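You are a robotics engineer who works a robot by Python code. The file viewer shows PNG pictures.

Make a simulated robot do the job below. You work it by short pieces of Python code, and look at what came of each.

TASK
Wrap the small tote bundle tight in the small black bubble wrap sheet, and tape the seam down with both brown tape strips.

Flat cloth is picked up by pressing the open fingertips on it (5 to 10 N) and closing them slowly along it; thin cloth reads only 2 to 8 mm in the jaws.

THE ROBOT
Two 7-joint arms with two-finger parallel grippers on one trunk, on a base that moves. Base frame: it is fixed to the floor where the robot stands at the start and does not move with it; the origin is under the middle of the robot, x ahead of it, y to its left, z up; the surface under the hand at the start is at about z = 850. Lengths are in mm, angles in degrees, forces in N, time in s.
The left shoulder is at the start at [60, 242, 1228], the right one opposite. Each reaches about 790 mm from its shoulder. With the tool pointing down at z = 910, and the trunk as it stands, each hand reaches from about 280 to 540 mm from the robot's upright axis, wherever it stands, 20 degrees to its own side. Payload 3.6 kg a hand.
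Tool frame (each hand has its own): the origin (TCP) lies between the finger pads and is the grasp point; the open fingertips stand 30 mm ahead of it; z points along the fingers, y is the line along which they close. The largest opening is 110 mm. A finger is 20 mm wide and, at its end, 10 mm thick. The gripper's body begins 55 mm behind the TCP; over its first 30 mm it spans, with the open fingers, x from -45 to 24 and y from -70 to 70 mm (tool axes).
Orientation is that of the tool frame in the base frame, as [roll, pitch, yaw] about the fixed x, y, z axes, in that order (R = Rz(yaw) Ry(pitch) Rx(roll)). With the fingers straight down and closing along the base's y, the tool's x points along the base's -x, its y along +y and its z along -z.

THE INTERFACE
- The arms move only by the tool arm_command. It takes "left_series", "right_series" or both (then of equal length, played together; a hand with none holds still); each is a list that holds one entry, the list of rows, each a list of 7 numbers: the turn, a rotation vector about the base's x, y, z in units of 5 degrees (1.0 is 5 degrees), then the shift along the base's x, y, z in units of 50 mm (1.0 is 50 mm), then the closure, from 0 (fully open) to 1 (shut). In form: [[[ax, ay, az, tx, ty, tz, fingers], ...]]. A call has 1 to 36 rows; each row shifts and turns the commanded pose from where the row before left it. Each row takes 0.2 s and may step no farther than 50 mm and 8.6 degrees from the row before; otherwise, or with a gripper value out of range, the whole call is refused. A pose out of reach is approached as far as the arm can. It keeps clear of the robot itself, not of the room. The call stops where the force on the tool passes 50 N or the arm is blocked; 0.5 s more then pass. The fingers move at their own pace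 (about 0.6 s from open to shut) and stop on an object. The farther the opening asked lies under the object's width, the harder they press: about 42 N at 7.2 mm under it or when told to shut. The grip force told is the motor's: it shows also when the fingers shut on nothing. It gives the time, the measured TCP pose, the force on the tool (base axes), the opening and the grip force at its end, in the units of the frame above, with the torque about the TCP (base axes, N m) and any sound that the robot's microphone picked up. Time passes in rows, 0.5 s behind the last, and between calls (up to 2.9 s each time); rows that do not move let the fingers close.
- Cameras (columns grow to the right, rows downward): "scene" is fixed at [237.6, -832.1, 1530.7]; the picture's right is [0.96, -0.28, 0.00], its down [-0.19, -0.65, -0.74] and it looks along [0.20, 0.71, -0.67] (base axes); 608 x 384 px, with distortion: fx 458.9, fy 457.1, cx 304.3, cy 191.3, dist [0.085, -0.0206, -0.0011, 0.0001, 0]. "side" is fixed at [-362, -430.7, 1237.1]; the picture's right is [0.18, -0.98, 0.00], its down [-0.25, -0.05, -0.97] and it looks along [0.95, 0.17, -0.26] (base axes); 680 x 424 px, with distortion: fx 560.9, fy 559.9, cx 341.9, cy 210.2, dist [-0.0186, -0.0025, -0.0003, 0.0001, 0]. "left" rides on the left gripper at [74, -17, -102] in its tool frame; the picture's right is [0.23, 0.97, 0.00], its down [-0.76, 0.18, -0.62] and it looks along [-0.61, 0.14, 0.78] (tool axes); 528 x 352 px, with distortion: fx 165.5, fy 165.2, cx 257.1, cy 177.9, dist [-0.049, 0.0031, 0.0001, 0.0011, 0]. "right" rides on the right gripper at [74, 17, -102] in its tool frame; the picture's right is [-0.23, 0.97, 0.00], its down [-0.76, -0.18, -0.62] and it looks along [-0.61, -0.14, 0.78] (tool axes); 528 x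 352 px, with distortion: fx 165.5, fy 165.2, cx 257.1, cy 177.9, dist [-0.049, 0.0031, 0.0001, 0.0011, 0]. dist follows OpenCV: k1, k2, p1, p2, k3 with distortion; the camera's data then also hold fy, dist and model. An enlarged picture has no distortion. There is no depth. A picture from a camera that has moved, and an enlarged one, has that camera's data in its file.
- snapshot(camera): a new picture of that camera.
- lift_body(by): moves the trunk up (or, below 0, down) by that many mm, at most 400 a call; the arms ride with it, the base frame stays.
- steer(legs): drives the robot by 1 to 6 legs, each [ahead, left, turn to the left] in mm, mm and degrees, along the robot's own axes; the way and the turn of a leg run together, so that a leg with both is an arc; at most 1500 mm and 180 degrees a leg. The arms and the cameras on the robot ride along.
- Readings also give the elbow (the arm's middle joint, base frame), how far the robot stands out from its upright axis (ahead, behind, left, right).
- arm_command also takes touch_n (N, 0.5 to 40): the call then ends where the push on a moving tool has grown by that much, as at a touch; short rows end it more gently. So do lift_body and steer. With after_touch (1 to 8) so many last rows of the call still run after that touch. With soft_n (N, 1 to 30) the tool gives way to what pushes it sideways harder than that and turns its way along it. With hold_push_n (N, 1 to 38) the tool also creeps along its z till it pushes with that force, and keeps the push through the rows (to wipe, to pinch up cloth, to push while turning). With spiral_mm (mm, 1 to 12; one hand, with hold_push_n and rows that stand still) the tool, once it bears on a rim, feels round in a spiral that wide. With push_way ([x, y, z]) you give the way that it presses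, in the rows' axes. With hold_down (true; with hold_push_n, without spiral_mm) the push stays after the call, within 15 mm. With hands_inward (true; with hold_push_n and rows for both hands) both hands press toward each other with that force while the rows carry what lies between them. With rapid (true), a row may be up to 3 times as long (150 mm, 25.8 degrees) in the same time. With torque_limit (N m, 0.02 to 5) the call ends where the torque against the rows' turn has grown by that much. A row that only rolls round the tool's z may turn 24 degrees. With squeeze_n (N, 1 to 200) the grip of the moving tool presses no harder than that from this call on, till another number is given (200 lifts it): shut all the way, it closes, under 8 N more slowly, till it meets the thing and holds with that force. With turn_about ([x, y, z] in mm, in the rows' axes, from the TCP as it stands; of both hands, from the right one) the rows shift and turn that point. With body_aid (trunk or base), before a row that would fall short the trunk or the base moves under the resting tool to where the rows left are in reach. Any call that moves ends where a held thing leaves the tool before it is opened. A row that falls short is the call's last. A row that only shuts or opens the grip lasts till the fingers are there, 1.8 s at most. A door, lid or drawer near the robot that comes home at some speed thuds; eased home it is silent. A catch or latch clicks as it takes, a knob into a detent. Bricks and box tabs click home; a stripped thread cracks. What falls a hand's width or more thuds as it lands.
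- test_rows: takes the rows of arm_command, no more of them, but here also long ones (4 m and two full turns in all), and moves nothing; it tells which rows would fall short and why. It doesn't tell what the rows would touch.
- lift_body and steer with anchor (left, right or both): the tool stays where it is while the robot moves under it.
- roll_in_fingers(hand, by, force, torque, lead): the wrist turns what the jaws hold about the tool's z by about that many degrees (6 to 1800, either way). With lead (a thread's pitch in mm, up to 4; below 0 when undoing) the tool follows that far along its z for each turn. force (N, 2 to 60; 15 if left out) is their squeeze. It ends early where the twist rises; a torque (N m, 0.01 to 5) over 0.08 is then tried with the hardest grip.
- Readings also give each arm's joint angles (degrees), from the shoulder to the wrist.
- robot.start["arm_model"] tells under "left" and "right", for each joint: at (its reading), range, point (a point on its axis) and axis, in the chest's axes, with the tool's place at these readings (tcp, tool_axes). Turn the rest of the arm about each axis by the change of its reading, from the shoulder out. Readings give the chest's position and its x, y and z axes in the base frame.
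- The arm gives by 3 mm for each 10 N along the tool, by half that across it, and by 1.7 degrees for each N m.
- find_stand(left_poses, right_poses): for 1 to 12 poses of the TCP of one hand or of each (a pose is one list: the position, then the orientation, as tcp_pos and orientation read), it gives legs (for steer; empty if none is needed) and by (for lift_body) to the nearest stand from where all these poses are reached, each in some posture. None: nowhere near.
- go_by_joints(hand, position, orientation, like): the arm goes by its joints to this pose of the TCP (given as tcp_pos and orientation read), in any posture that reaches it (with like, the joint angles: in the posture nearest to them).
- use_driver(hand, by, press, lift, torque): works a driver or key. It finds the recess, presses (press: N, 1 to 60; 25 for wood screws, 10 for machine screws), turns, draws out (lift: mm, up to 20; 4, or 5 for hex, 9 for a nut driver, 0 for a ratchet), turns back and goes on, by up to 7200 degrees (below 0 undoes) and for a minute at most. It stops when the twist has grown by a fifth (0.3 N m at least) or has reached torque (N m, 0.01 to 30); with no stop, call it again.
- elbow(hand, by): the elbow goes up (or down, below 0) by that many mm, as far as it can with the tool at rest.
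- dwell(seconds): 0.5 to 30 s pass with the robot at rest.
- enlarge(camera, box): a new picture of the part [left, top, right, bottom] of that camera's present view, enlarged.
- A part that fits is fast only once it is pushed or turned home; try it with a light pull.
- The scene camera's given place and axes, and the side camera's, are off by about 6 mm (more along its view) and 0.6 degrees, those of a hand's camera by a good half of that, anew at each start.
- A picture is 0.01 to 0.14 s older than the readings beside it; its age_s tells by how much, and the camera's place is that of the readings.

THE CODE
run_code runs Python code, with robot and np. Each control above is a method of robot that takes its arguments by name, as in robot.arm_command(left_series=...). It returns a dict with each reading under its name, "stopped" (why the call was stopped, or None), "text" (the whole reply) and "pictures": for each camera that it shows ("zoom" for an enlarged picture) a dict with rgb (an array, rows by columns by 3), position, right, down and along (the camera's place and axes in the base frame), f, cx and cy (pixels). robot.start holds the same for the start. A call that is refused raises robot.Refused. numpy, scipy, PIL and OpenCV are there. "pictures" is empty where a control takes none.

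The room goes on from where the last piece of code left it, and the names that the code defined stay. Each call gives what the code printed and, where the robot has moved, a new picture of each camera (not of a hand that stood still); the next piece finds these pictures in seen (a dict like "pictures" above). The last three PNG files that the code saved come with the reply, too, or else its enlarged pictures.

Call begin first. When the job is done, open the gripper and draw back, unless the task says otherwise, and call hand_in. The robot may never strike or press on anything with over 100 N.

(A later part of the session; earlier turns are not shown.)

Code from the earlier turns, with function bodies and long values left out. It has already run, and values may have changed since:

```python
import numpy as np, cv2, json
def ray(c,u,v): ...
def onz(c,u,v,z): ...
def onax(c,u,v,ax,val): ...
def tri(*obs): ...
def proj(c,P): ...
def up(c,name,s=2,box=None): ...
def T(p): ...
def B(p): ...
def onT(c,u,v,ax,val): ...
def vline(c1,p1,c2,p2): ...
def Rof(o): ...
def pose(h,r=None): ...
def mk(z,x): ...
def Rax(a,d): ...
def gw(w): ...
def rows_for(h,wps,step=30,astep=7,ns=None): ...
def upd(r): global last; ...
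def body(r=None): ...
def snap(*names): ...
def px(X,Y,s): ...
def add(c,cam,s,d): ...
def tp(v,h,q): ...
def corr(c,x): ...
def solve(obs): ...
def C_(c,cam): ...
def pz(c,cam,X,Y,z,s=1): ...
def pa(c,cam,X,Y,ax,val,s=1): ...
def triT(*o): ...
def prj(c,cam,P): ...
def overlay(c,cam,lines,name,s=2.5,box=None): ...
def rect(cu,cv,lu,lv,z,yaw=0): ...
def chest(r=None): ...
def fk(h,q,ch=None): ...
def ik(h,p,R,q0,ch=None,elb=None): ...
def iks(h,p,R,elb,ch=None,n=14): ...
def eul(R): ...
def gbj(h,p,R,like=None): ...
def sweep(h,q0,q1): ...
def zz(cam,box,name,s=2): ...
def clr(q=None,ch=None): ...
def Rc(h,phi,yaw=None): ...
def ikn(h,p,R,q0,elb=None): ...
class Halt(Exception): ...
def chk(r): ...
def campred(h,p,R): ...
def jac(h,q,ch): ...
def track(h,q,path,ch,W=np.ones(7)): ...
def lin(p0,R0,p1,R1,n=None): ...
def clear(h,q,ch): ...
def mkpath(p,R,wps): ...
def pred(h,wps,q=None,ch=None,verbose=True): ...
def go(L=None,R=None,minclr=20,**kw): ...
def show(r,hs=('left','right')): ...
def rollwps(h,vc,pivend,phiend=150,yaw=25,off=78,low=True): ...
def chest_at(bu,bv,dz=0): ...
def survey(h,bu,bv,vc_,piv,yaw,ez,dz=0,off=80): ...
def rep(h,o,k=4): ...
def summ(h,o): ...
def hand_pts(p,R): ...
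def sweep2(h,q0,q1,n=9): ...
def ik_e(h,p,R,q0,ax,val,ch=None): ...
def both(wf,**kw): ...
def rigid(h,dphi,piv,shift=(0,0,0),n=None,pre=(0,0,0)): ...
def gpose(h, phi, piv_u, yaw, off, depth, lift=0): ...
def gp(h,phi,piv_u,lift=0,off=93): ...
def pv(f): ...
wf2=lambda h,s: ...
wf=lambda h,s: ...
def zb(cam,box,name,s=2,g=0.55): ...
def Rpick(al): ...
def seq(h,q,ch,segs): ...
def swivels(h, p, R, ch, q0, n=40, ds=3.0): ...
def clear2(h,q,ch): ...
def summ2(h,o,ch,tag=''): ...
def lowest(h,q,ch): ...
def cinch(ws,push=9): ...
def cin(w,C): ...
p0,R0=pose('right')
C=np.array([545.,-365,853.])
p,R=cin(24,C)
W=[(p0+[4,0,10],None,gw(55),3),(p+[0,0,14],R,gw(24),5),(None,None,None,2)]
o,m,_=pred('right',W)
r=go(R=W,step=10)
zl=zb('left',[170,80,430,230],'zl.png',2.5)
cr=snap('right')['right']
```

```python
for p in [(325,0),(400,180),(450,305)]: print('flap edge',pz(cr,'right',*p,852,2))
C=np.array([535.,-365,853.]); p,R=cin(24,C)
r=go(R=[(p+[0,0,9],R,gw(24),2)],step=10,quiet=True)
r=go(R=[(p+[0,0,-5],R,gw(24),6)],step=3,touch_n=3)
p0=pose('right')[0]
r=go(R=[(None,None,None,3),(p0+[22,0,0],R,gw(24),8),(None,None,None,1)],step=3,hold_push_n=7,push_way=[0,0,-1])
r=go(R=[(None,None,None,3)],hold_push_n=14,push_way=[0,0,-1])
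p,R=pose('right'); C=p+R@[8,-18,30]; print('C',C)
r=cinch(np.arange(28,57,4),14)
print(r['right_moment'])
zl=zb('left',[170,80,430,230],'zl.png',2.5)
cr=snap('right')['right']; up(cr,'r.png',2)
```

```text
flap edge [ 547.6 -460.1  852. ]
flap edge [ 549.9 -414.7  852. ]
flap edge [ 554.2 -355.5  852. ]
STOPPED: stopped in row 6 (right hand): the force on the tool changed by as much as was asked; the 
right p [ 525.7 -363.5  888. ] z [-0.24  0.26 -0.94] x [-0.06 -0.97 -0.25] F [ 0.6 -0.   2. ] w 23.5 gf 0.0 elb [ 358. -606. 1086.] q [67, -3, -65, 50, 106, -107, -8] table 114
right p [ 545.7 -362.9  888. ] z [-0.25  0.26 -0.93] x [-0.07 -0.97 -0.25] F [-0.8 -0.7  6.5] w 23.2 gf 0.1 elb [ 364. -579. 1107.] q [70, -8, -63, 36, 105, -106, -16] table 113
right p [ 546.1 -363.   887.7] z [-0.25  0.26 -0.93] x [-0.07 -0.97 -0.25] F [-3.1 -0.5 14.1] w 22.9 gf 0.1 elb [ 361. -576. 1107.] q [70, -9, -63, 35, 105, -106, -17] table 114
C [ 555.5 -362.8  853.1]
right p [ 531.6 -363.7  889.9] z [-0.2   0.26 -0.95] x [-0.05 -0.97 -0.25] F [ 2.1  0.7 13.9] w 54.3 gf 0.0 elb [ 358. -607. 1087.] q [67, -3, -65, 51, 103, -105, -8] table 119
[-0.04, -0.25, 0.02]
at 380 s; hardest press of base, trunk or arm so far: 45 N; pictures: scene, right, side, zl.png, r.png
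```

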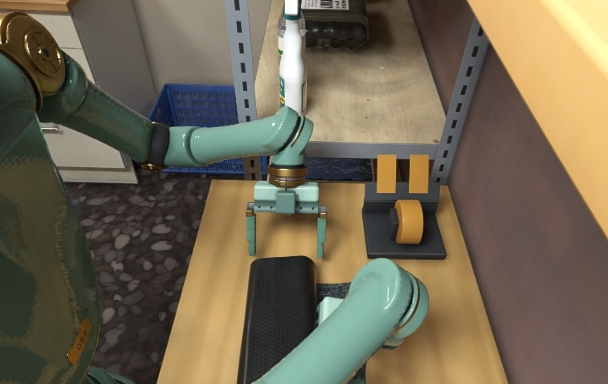

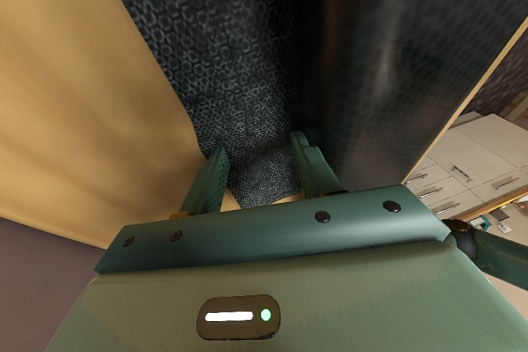

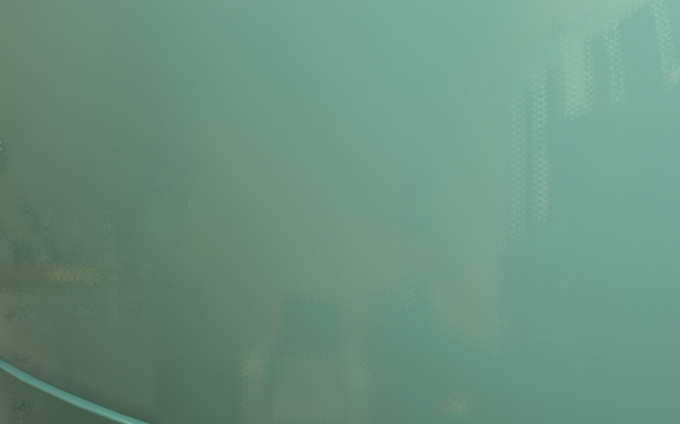

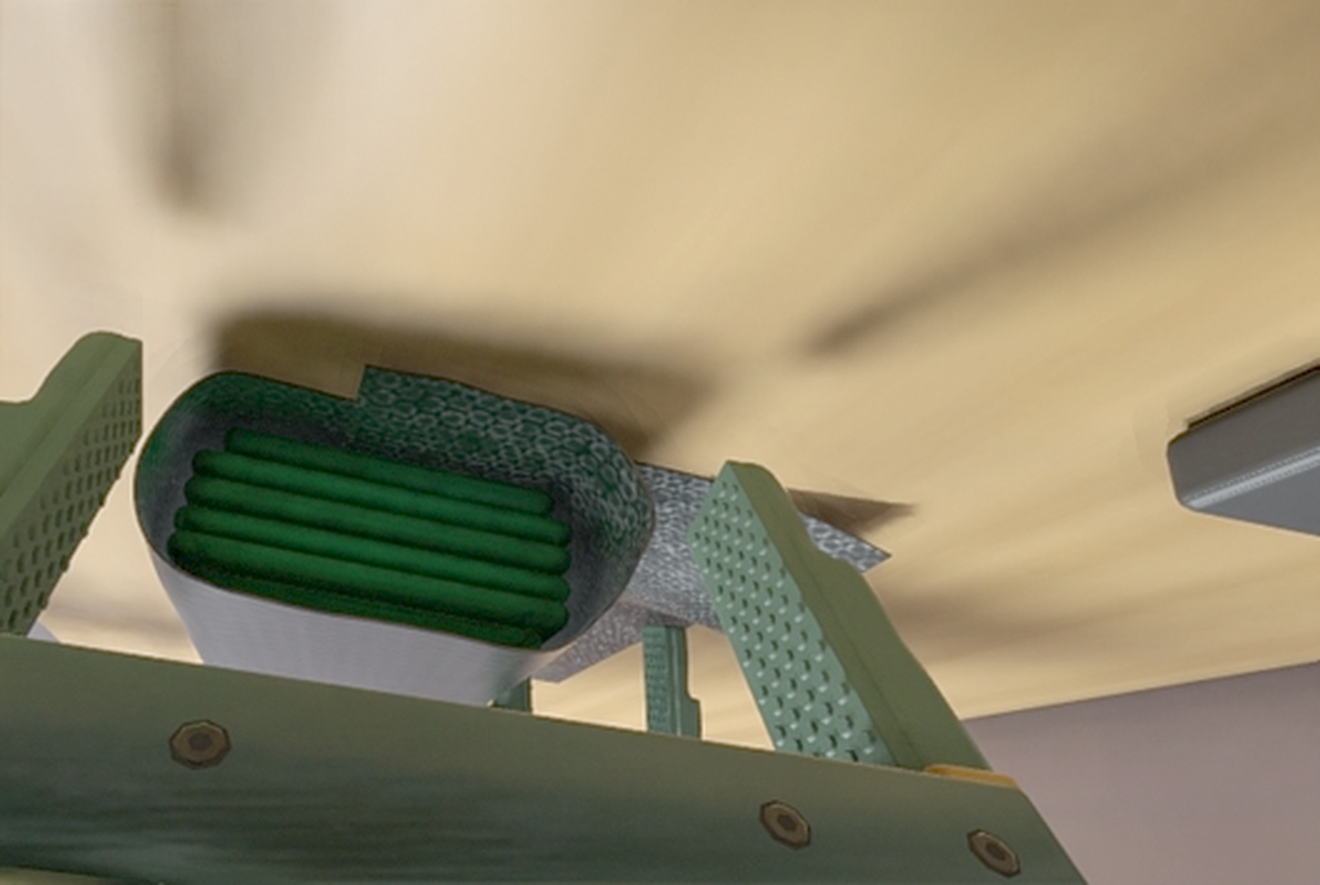

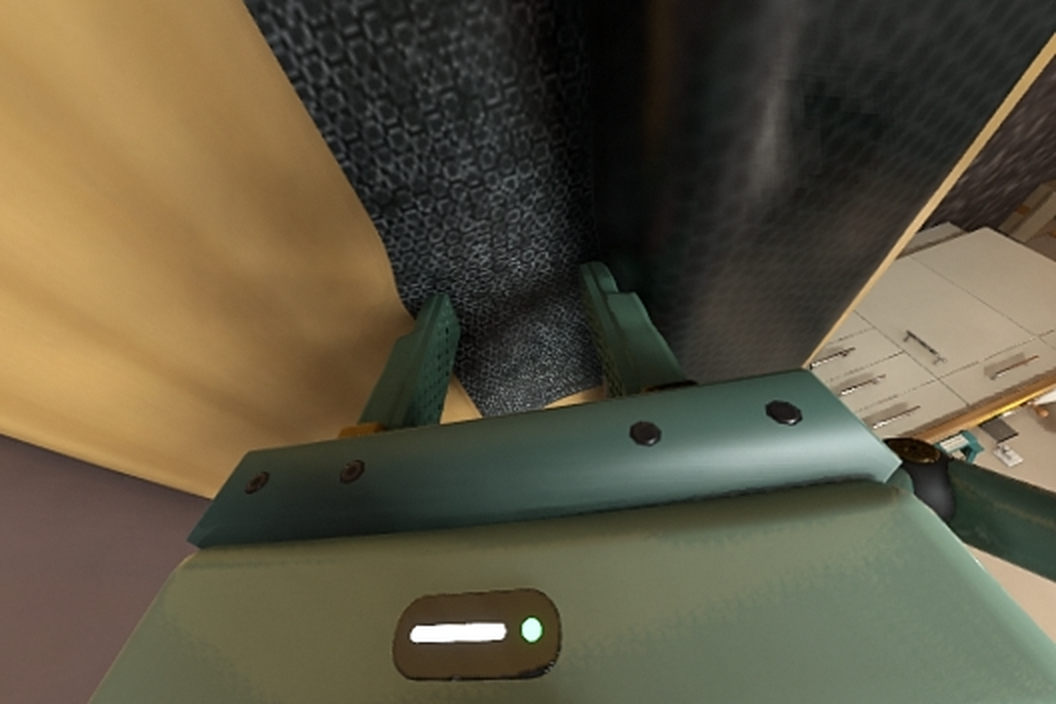

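```python
print('L bundle bottom corners', pz(zl,'left',226,433,856,2.5), pz(zl,'left',555,497,858,2.5),'tip',pz(zl,'left',366,365,856,2.5))
for p in [(226,437),(555,500),(192,460),(571,532),(168,545),(571,614)]:
    print(p, pa(zl,'left',*p,1,-255,2.5).round(0))
for p in [(135,490),(170,562),(330,610),(550,650),(620,600),(654,510),(600,425),(225,373)]:
    print(p, pa(zl,'left',*p,1,-222,2.5).round(0))
r=upd(robot.dwell(seconds=1.5)); show(r); print(r['right_moment'], r['right_gripper_force'])
zs=zb('scene',[200,230,420,384],'zs.png',2.0,g=0.6)
zr=zb('right',[160,100,360,220],'zr.png',2.5)
```

```text
L bundle bottom corners [ 386.3 -254.3  856. ] [ 475.4 -249.7  858. ] tip [ 418.1 -208.9  856. ]
(226, 437) [ 386. -255.  857.]
(555, 500) [ 477. -255.  856.]
(192, 460) [ 379. -255.  865.]
(571, 532) [ 482. -255.  865.]
(168, 545) [ 379. -255.  889.]
(571, 614) [ 484. -255.  888.]
(135, 490) [ 376. -222.  889.]
(170, 562) [ 386. -222.  903.]
(330, 610) [ 420. -222.  907.]
(550, 650) [ 468. -222.  908.]
(620, 600) [ 483. -222.  894.]
(654, 510) [ 491. -222.  870.]
(600, 425) [ 476. -222.  850.]
(225, 373) [ 388. -222.  857.]
left p [ 434.3 -183.8  903.9] z [ 0.   -0.53 -0.85] x [-0.01  0.85 -0.53] F [ 0.1 -0.3  0.4] w 110.1 gf 0.1 elb [171. -14. 973.] q [20, 30, -10, 108, 110, -126, -17] shelf 37
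right p [ 531.6 -363.7  889.9] z [-0.2   0.26 -0.95] x [-0.05 -0.97 -0.25] F [ 1.8  0.7 13.2] w 54.3 gf 0.0 elb [ 358. -607. 1087.] q [67, -3, -65, 51, 103, -105, -8] table 119
[-0.08, -0.26, 0.01] 0.0
at 382 s; hardest press of base, trunk or arm so far: 45 N; pictures: scene, side, zs.png, zr.png
```

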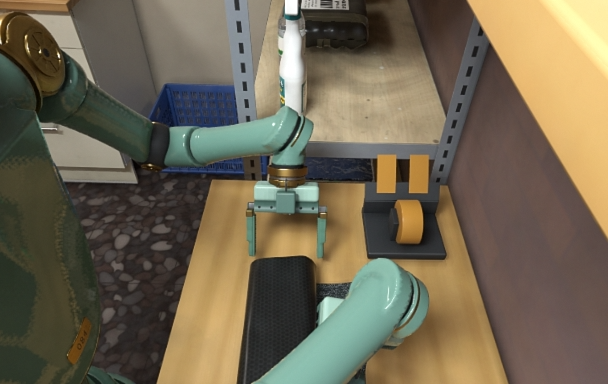

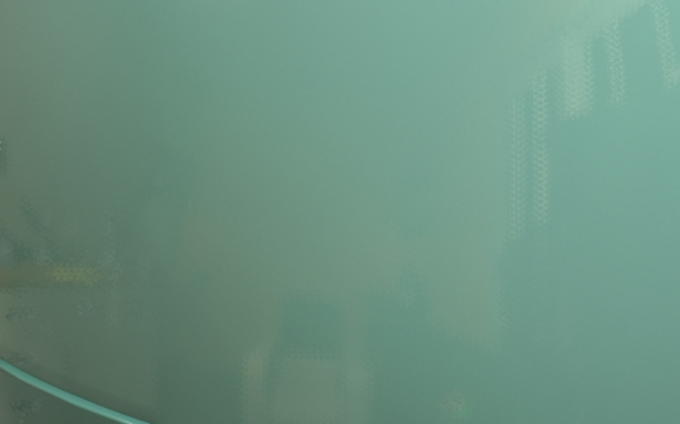

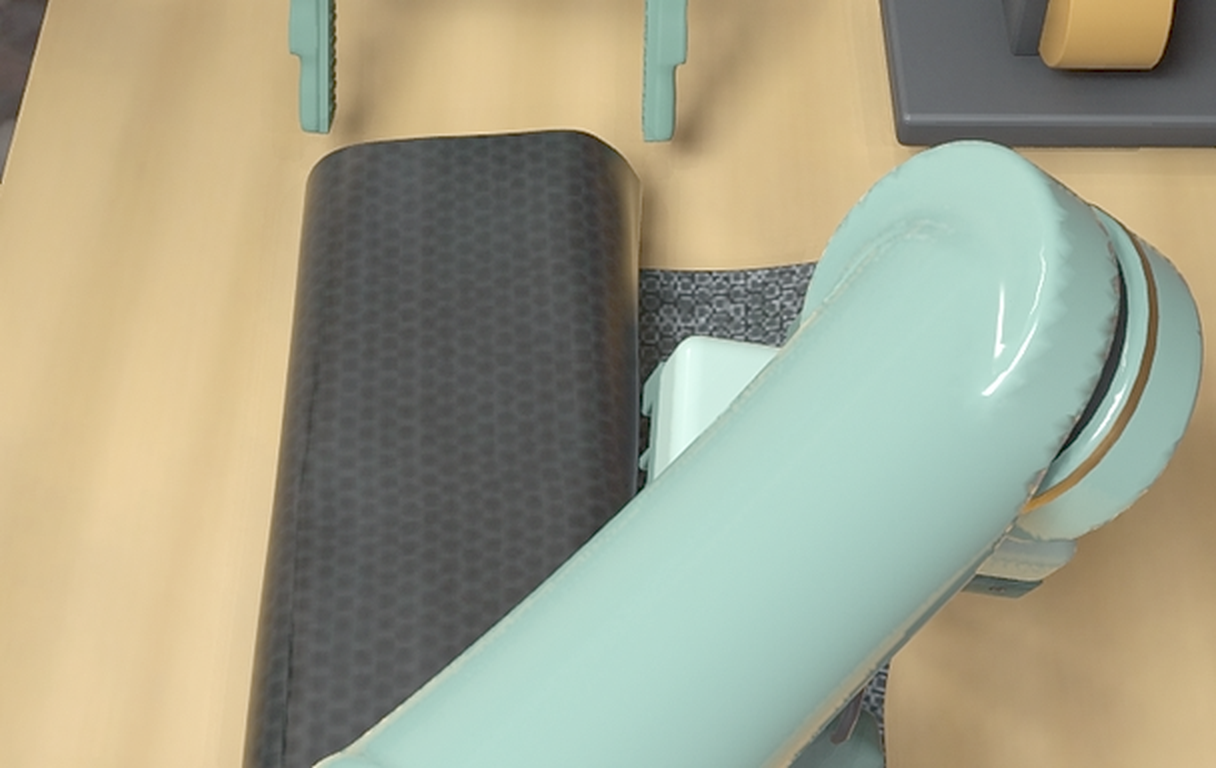

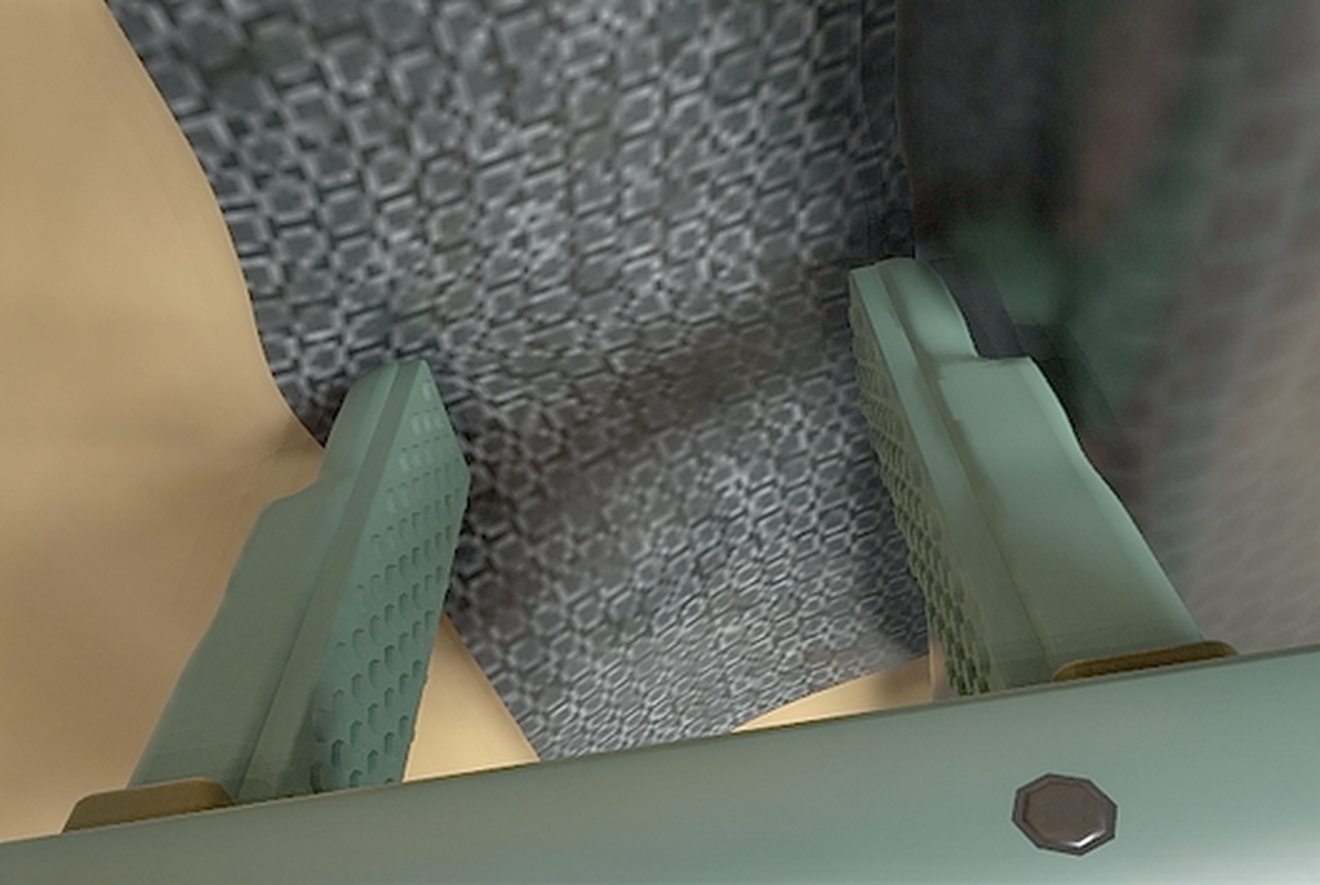

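```python
print('near silhouette',[pz(zs,'scene',*p,885,2).round(1) for p in [(305,195),(285,380),(265,570),(244,766)]])
print('near top crease',[pz(zs,'scene',*p,900,2).round(1) for p in [(318,370),(300,540),(286,760)]])
print('far silhouette',[pz(zs,'scene',*p,872,2).round(1) for p in [(640,190),(638,330),(637,480)]])
print('outer left edge',[pz(zs,'scene',*p,z,2).round(1) for p,z in [((640,269),852),((720,270),853),((815,263),858)]])
print('top left edge',[pz(zs,'scene',*p,z,2).round(1) for p,z in [((345,146),905),((450,137),906),((565,130),907)]])
```

```text
near silhouette [array([ 373.4, -236.8,  885. ]), array([ 375.9, -310.5,  885. ]), array([ 378.3, -376.5,  885. ]), array([ 380.4, -436.1,  885. ])]
near top crease [array([ 388.3, -316.1,  900. ]), array([ 389.8, -374.6,  900. ]), array([ 394. , -440.8,  900. ])]
far silhouette [array([ 488.9, -220. ,  872. ]), array([ 489.1, -278.2,  872. ]), array([ 489.7, -334.2,  872. ])]
outer left edge [array([ 489.7, -239.3,  852. ]), array([ 517.8, -239.3,  853. ]), array([ 550.9, -238.6,  858. ])]
top left edge [array([ 387.8, -230.8,  905. ]), array([ 423.3, -226.3,  906. ]), array([ 462.4, -222.4,  907. ])]
at 382 s; hardest press of base, trunk or arm so far: 45 N; pictures: none, as the robot has not moved
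```

```python
r=cinch([50,44,38,32],10)
p0,R0=pose('right')
R2=Rax('z',90)@Rc('right',90,0)
W=[(p0+[5,0,25],None,gw(30),3),([550,-375,945],Rc('right',90,0),gw(30),3),([548,-378,945],R2,0.0,3),([548,-378,892],R2,0.0,4)]
o,m,_=pred('right',W); summ2('right',o,chest())
r=go(R=W,step=20,astep=8)
r=go(R=[([548,-378,876],R2,0.0,6)],step=3,touch_n=4)
r=go(R=[(None,None,None,4)],hold_push_n=14,push_way=[0,0,-1],hold_down=True)
print(r['right_moment'])
zl=zb('left',[170,80,430,230],'zl.png',2.5)
cr=snap('right')['right']; up(cr,'r.png',2)
```

```text
right p [ 539.8 -362.   888.7] z [-0.26  0.26 -0.93] x [-0.07 -0.97 -0.25] F [-2.7 -0.4 10.6] w 31.3 gf 0.1 elb [ 360. -587. 1101.] q [69, -7, -63, 40, 105, -106, -14] table 115
 pred right q [68, -5, -68, 54, 89, -111, -91] elb [ 357. -595. 1093.] maxerr 0.0 min clr table 127 end {}
     marg [95. 16. 75. 39. 56. 44. 81.] err 0.0 {'lamp': 279, 'table': 127} end [  68.   -5.  -68.   54.   89. -111.  -91.] [ 357. -595. 1093.]
right p [ 549.4 -379.9  886.7] z [-0.   -0.01 -1.  ] x [ 1.   -0.01  0.  ] F [-0.3 -0.2  0.1] w 109.9 gf 0.0 elb [ 355. -594. 1089.] q [68, -5, -68, 54, 89, -111, -90] table 123
STOPPED: stopped in row 6 (right hand): the force on the tool changed by as much as was asked; the 
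right p [ 549.5 -376.8  881.4] z [-0. -0. -1.] x [ 1. -0.  0.] F [-0.8  0.4  1.4] w 109.9 gf 0.1 elb [ 353. -593. 1089.] q [67, -6, -68, 53, 88, -110, -92] table 118
right p [ 549.3 -376.5  881.1] z [ 0.  0. -1.] x [1.   0.01 0.  ] F [-1.   0.5 14.8] w 109.9 gf 0.1 elb [ 353. -593. 1089.] q [67, -6, -68, 53, 87, -110, -92] table 118
[-0.13, 0.05, -0.1]
at 391 s; hardest press of base, trunk or arm so far: 45 N; pictures: scene, right, side, zl.png, r.png
```

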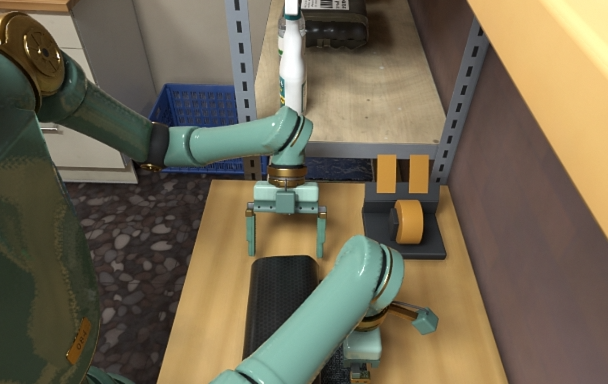

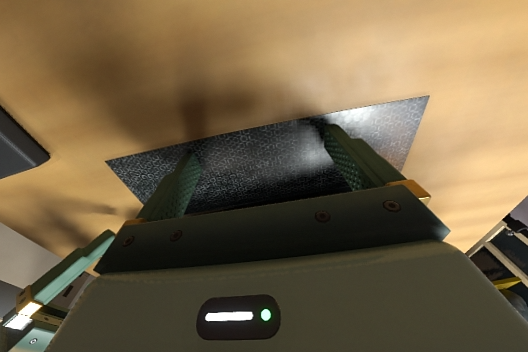

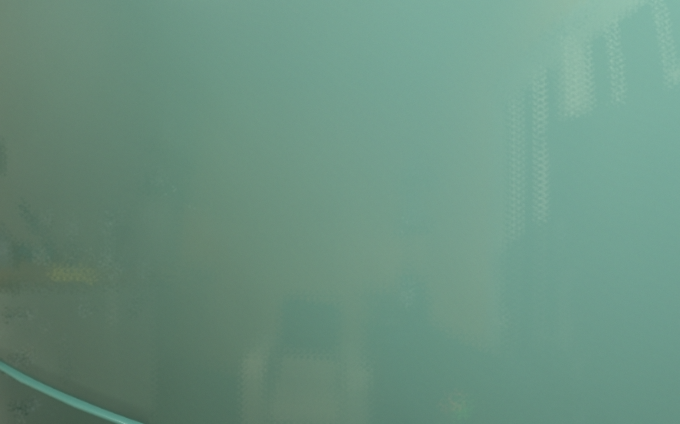

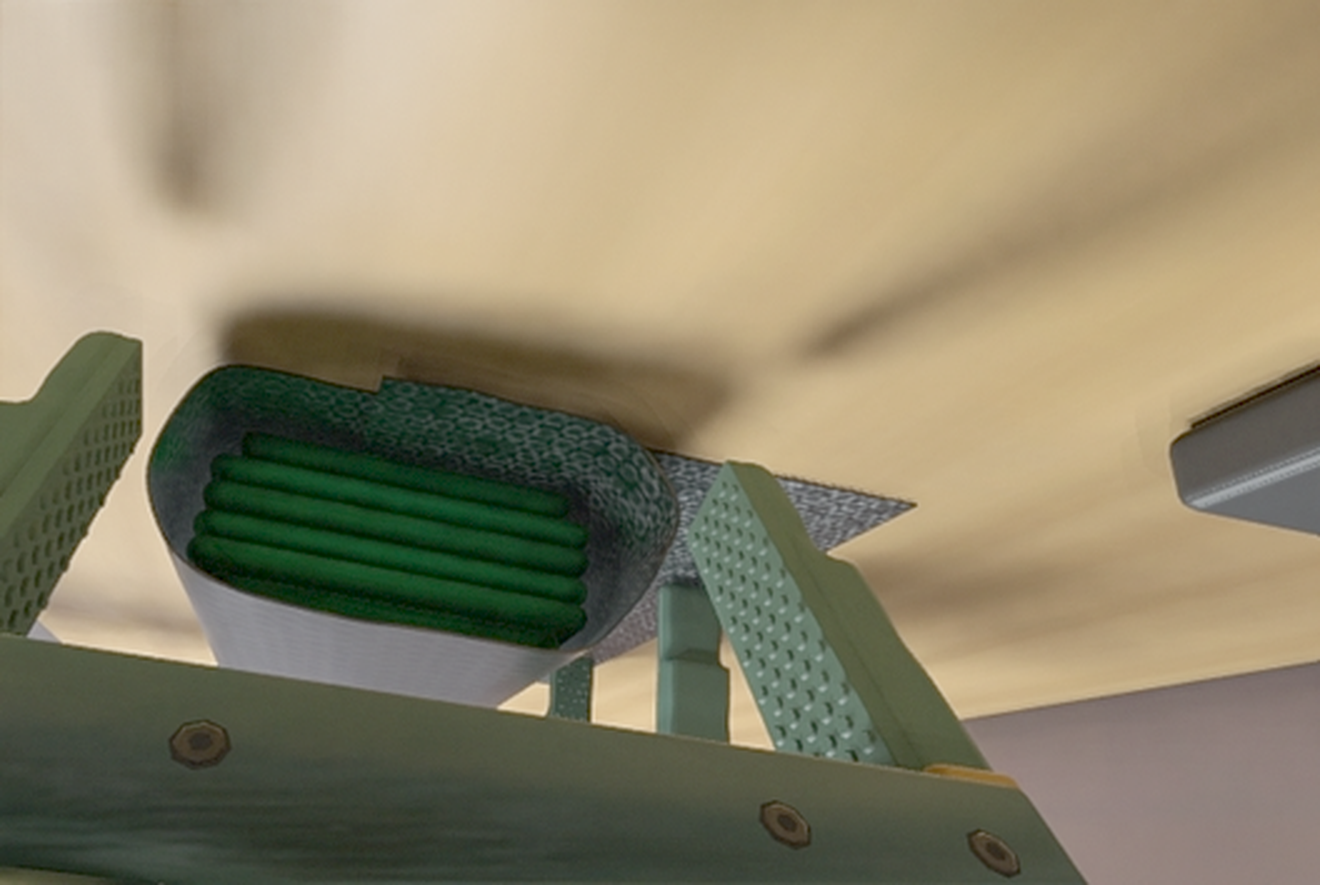

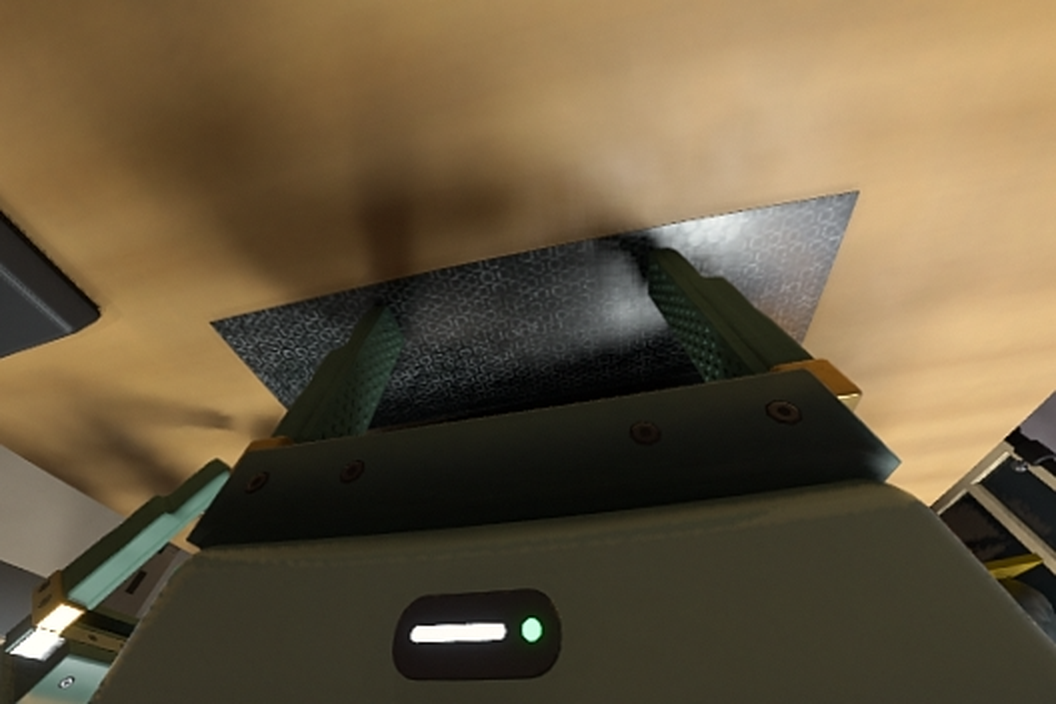

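```python
print('flap corners',pz(cr,'right',210,322,852,2),pz(cr,'right',859,191,852,2),'L tip',pz(zl,'left',383,377,856,2.5),'Lcorner',pz(zl,'left',916,505,852,2.5))
L25=Rc('left',90,22)
W=[([425,-195,955],L25,1.0,3),([404,-272,960],L25,1.0,3),([404,-272,945],L25,1.0,2)]
o,m,_=pred('left',W); summ2('left',o,chest())
r=go(L=W,step=20)
r=go(L=[([404,-272,928],L25,1.0,6)],step=3,touch_n=2)
p0=pose('left')[0]
r=go(L=[(None,None,None,1),(p0+[24,0,0],L25,1.0,8),(None,None,None,1)],step=3,hold_push_n=2.5,push_way=[0,0,-1])
p1=pose('left')[0]
r=go(L=[(p1+[0,0,30],L25,1.0,3),([435,-195,955],L25,0.0,3),([435,-185,905],Rc('left',90,32),0.0,3)],step=20)
zl=zb('left',[170,80,430,230],'zl.png',2.5)
zs=zb('scene',[200,230,420,384],'zs.png',2.0,g=0.6)
```

```text
flap corners [ 568.7 -233.4  852. ] [ 568.6 -513.5  852. ] L tip [ 421.7 -212.4  856. ] Lcorner [ 565.4 -226.4  852. ]
 pred left q [31, 30, -31, 121, 108, -131, 12] elb [218. -22. 990.] maxerr 0.0 min clr shelf 31 end {'shelf': 67, 'table': 94}
     marg [ 90.  53. 115.  22.  48.  33. 157.] err 0.0 {'upright': 31, 'upboard': 146, 'table': 94} end [  31.   30.  -31.  121.  108. -131.   12.] [218. -22. 990.]
left p [ 404.4 -272.6  945.2] z [ 0.   -0.37 -0.93] x [ 0.    0.93 -0.37] F [ 0.2 -0.7  0. ] w 0.0 gf 32.5 elb [220. -18. 992.] q [32, 31, -32, 121, 108, -129, 11] shelf 64
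STOPPED: stopped in row 6 (left hand): the force on the tool changed by as much as was asked; the c
left p [ 405.1 -271.3  936.7] z [ 0.   -0.37 -0.93] x [ 0.    0.93 -0.37] F [0.2 0.5 1.5] w 0.0 gf 32.7 elb [214. -24. 983.] q [30, 30, -30, 121, 106, -130, 10] shelf 72
left p [ 429.4 -273.5  935.2] z [ 0.   -0.37 -0.93] x [ 0.    0.93 -0.37] F [-0.2  0.7  3.3] w 0.0 gf 32.7 elb [226. -36. 986.] q [33, 28, -31, 115, 106, -130, 7] shelf 66
left p [ 436.8 -181.6  904.4] z [-0.01 -0.53 -0.85] x [-0.    0.85 -0.53] F [ 0.1  0.1 -0.9] w 110.1 gf 0.0 elb [172. -11. 976.] q [20, 31, -10, 107, 110, -125, -18] shelf 33
at 400 s; hardest press of base, trunk or arm so far: 45 N; pictures: scene, side, zl.png, zs.png
```

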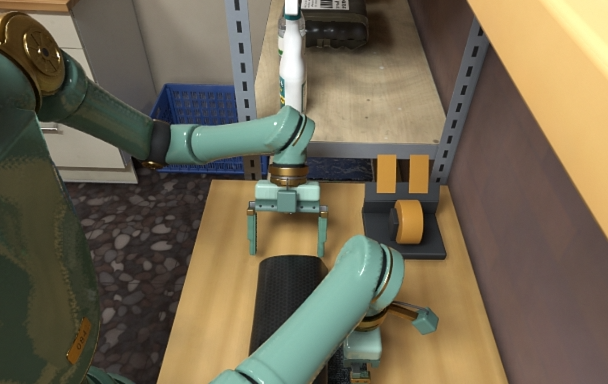

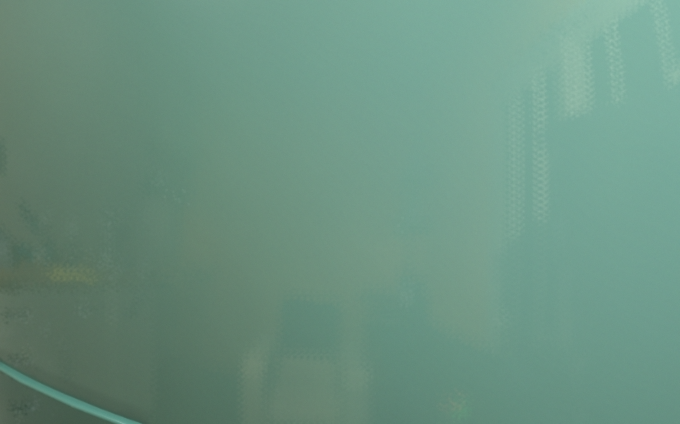

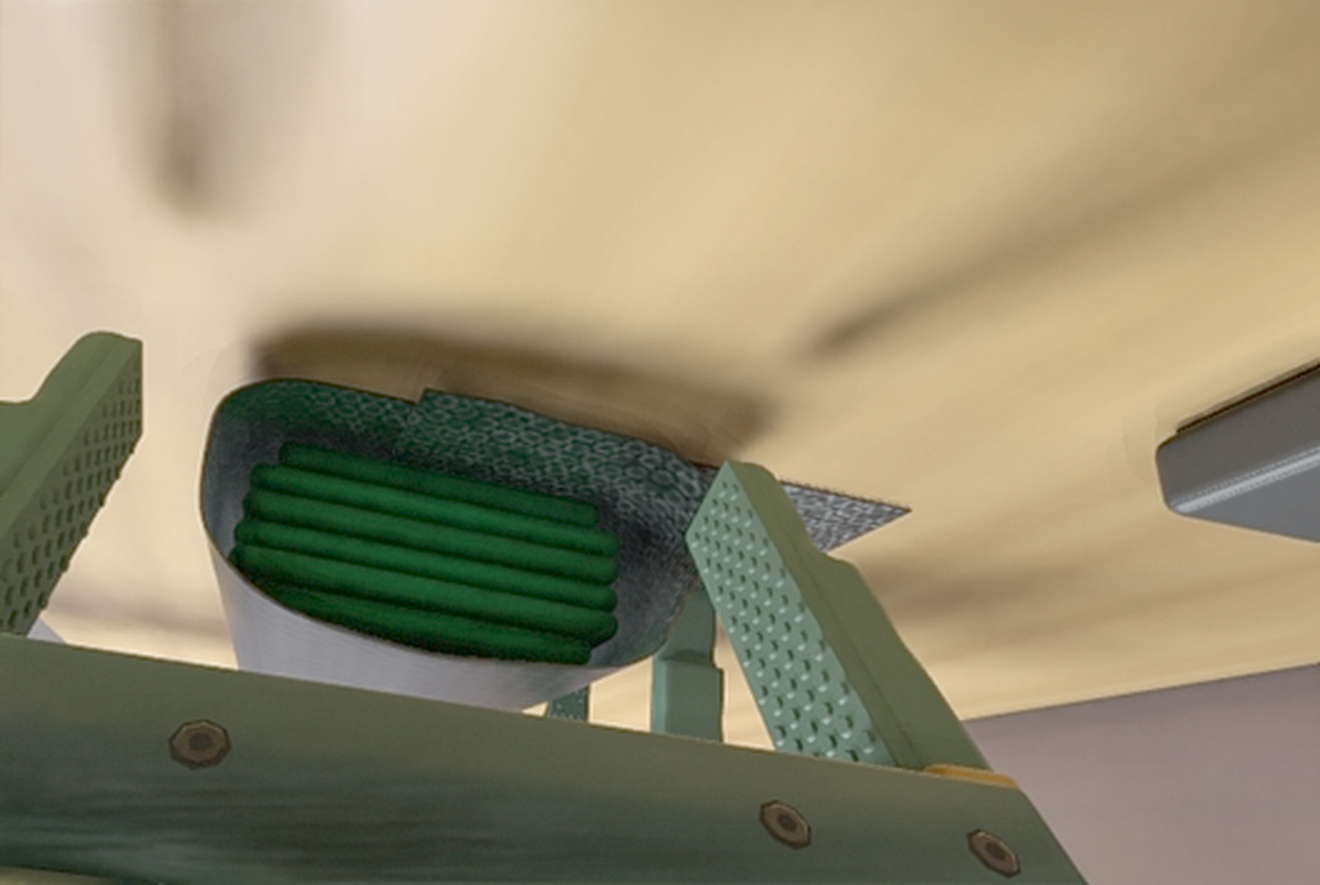

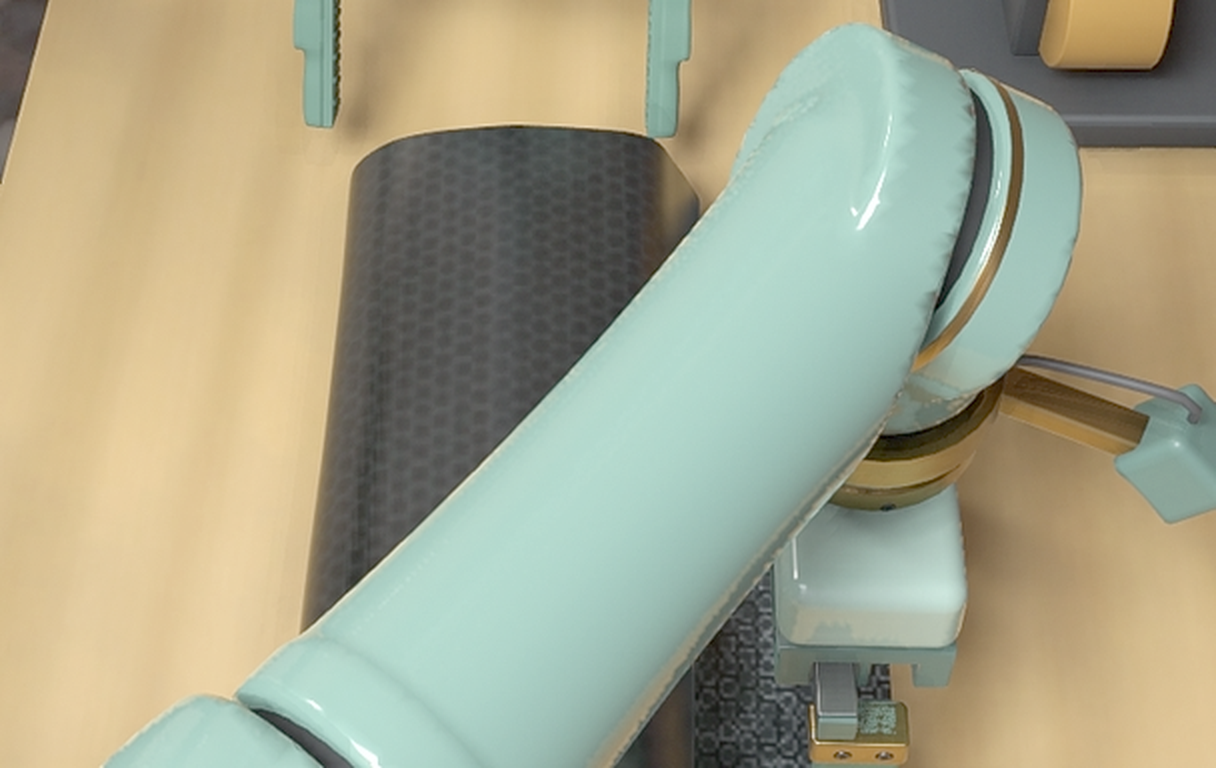

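```python
print('near silhouette',[pz(zs,'scene',*p,885,2).round(1) for p in [(352,180),(334,320),(318,470),(302,630)]])
print('top left edge',[pz(zs,'scene',*p,z,2).round(1) for p,z in [((385,143),905),((510,125),912),((650,137),905)]])
print('L bundle bottom corners', pz(zl,'left',279,447,856,2.5), pz(zl,'left',600,510,858,2.5),'tip',pz(zl,'left',427,388,856,2.5),'corner',pz(zl,'left',910,511,852,2.5))
```

```text
near silhouette [array([ 388.9, -229.7,  885. ]), array([ 389.1, -287.2,  885. ]), array([ 390.3, -342.3,  885. ]), array([ 391.7, -395.1,  885. ])]
top left edge [array([ 401.3, -228.9,  905. ]), array([ 443.8, -225.1,  912. ]), array([ 491.5, -222.7,  905. ])]
L bundle bottom corners [ 400.5 -254.5  856. ] [ 488.8 -250.   858. ] tip [ 432.5 -211.   856. ] corner [ 565.2 -226.8  852. ]
at 400 s; hardest press of base, trunk or arm so far: 45 N; pictures: none, as the robot has not moved
```

```python
L38=Rc('left',90,38)
W=[([445,-190,900],L38,1.0,4),([447,-210,892],L38,1.0,3)]
o,m,_=pred('left',W); summ2('left',o,chest())
r=go(L=W,step=15)
r=go(L=[([447,-210,875],L38,1.0,7)],step=3,touch_n=2.5)
p0=pose('left')[0]
r=go(L=[(None,None,None,2),(p0+[-18,-14,0],L38,1.0,8),(None,None,None,1)],step=3,hold_push_n=4,push_way=[0,0,-1])
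zl0=zb('left',[170,110,400,240],'zl0.png',2.5)
p1=pose('left')[0]
r=go(L=[(p1+[0,3,9],L38,1.0,2),([435,-188,897],L38,1.0,3),([435,-185,905],Rc('left',90,32),0.0,3)],step=15)
zl=zb('left',[170,80,430,230],'zl.png',2.5)
zs=zb('scene',[200,230,420,384],'zs.png',2.0,g=0.6)
```

```text
pred left q [20, 25, -9, 103, 108, -122, -24] elb [174. -39. 961.] maxerr 0.0 min clr shelf 34 end {'shelf': 51, 'table': 80}
     marg [ 86.  48. 138.  41.  53.  41. 148.] err 0.0 {'upright': 34, 'upboard': 181, 'table': 80} end [  20.   25.   -9.  103.  108. -122.  -24.] [174. -39. 961.]
left p [ 445.2 -211.5  891.3] z [ 0.   -0.62 -0.79] x [ 0.    0.79 -0.62] F [-0.3  1.3  0.6] w 0.0 gf 32.1 elb [174. -38. 960.] q [20, 25, -9, 103, 108, -122, -24] shelf 53
STOPPED: stopped in row 7 (left hand): the force on the tool changed by as much as was asked; the c
left p [ 446.2 -210.5  882.1] z [ 0.   -0.62 -0.79] x [ 0.    0.79 -0.62] F [0.6 0.6 0.6] w 0.0 gf 32.1 elb [171. -41. 957.] q [19, 24, -9, 102, 106, -121, -26] shelf 55
left p [ 429.1 -224.   880.7] z [-0.   -0.61 -0.79] x [-0.    0.79 -0.61] F [-0.6  1.3  4.3] w 0.0 gf 31.9 elb [160. -42. 952.] q [17, 24, -10, 106, 104, -120, -24] shelf 64
left p [ 435.4 -185.2  905.2] z [ 0.   -0.53 -0.85] x [-0.    0.85 -0.53] F [-1.1  0.2  0.2] w 110.1 gf 0.2 elb [169.  -8. 974.] q [20, 32, -11, 108, 110, -123, -19] shelf 35
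at 408 s; hardest press of base, trunk or arm so far: 45 N; pictures: scene, side, zl0.png, zl.png, zs.png
```

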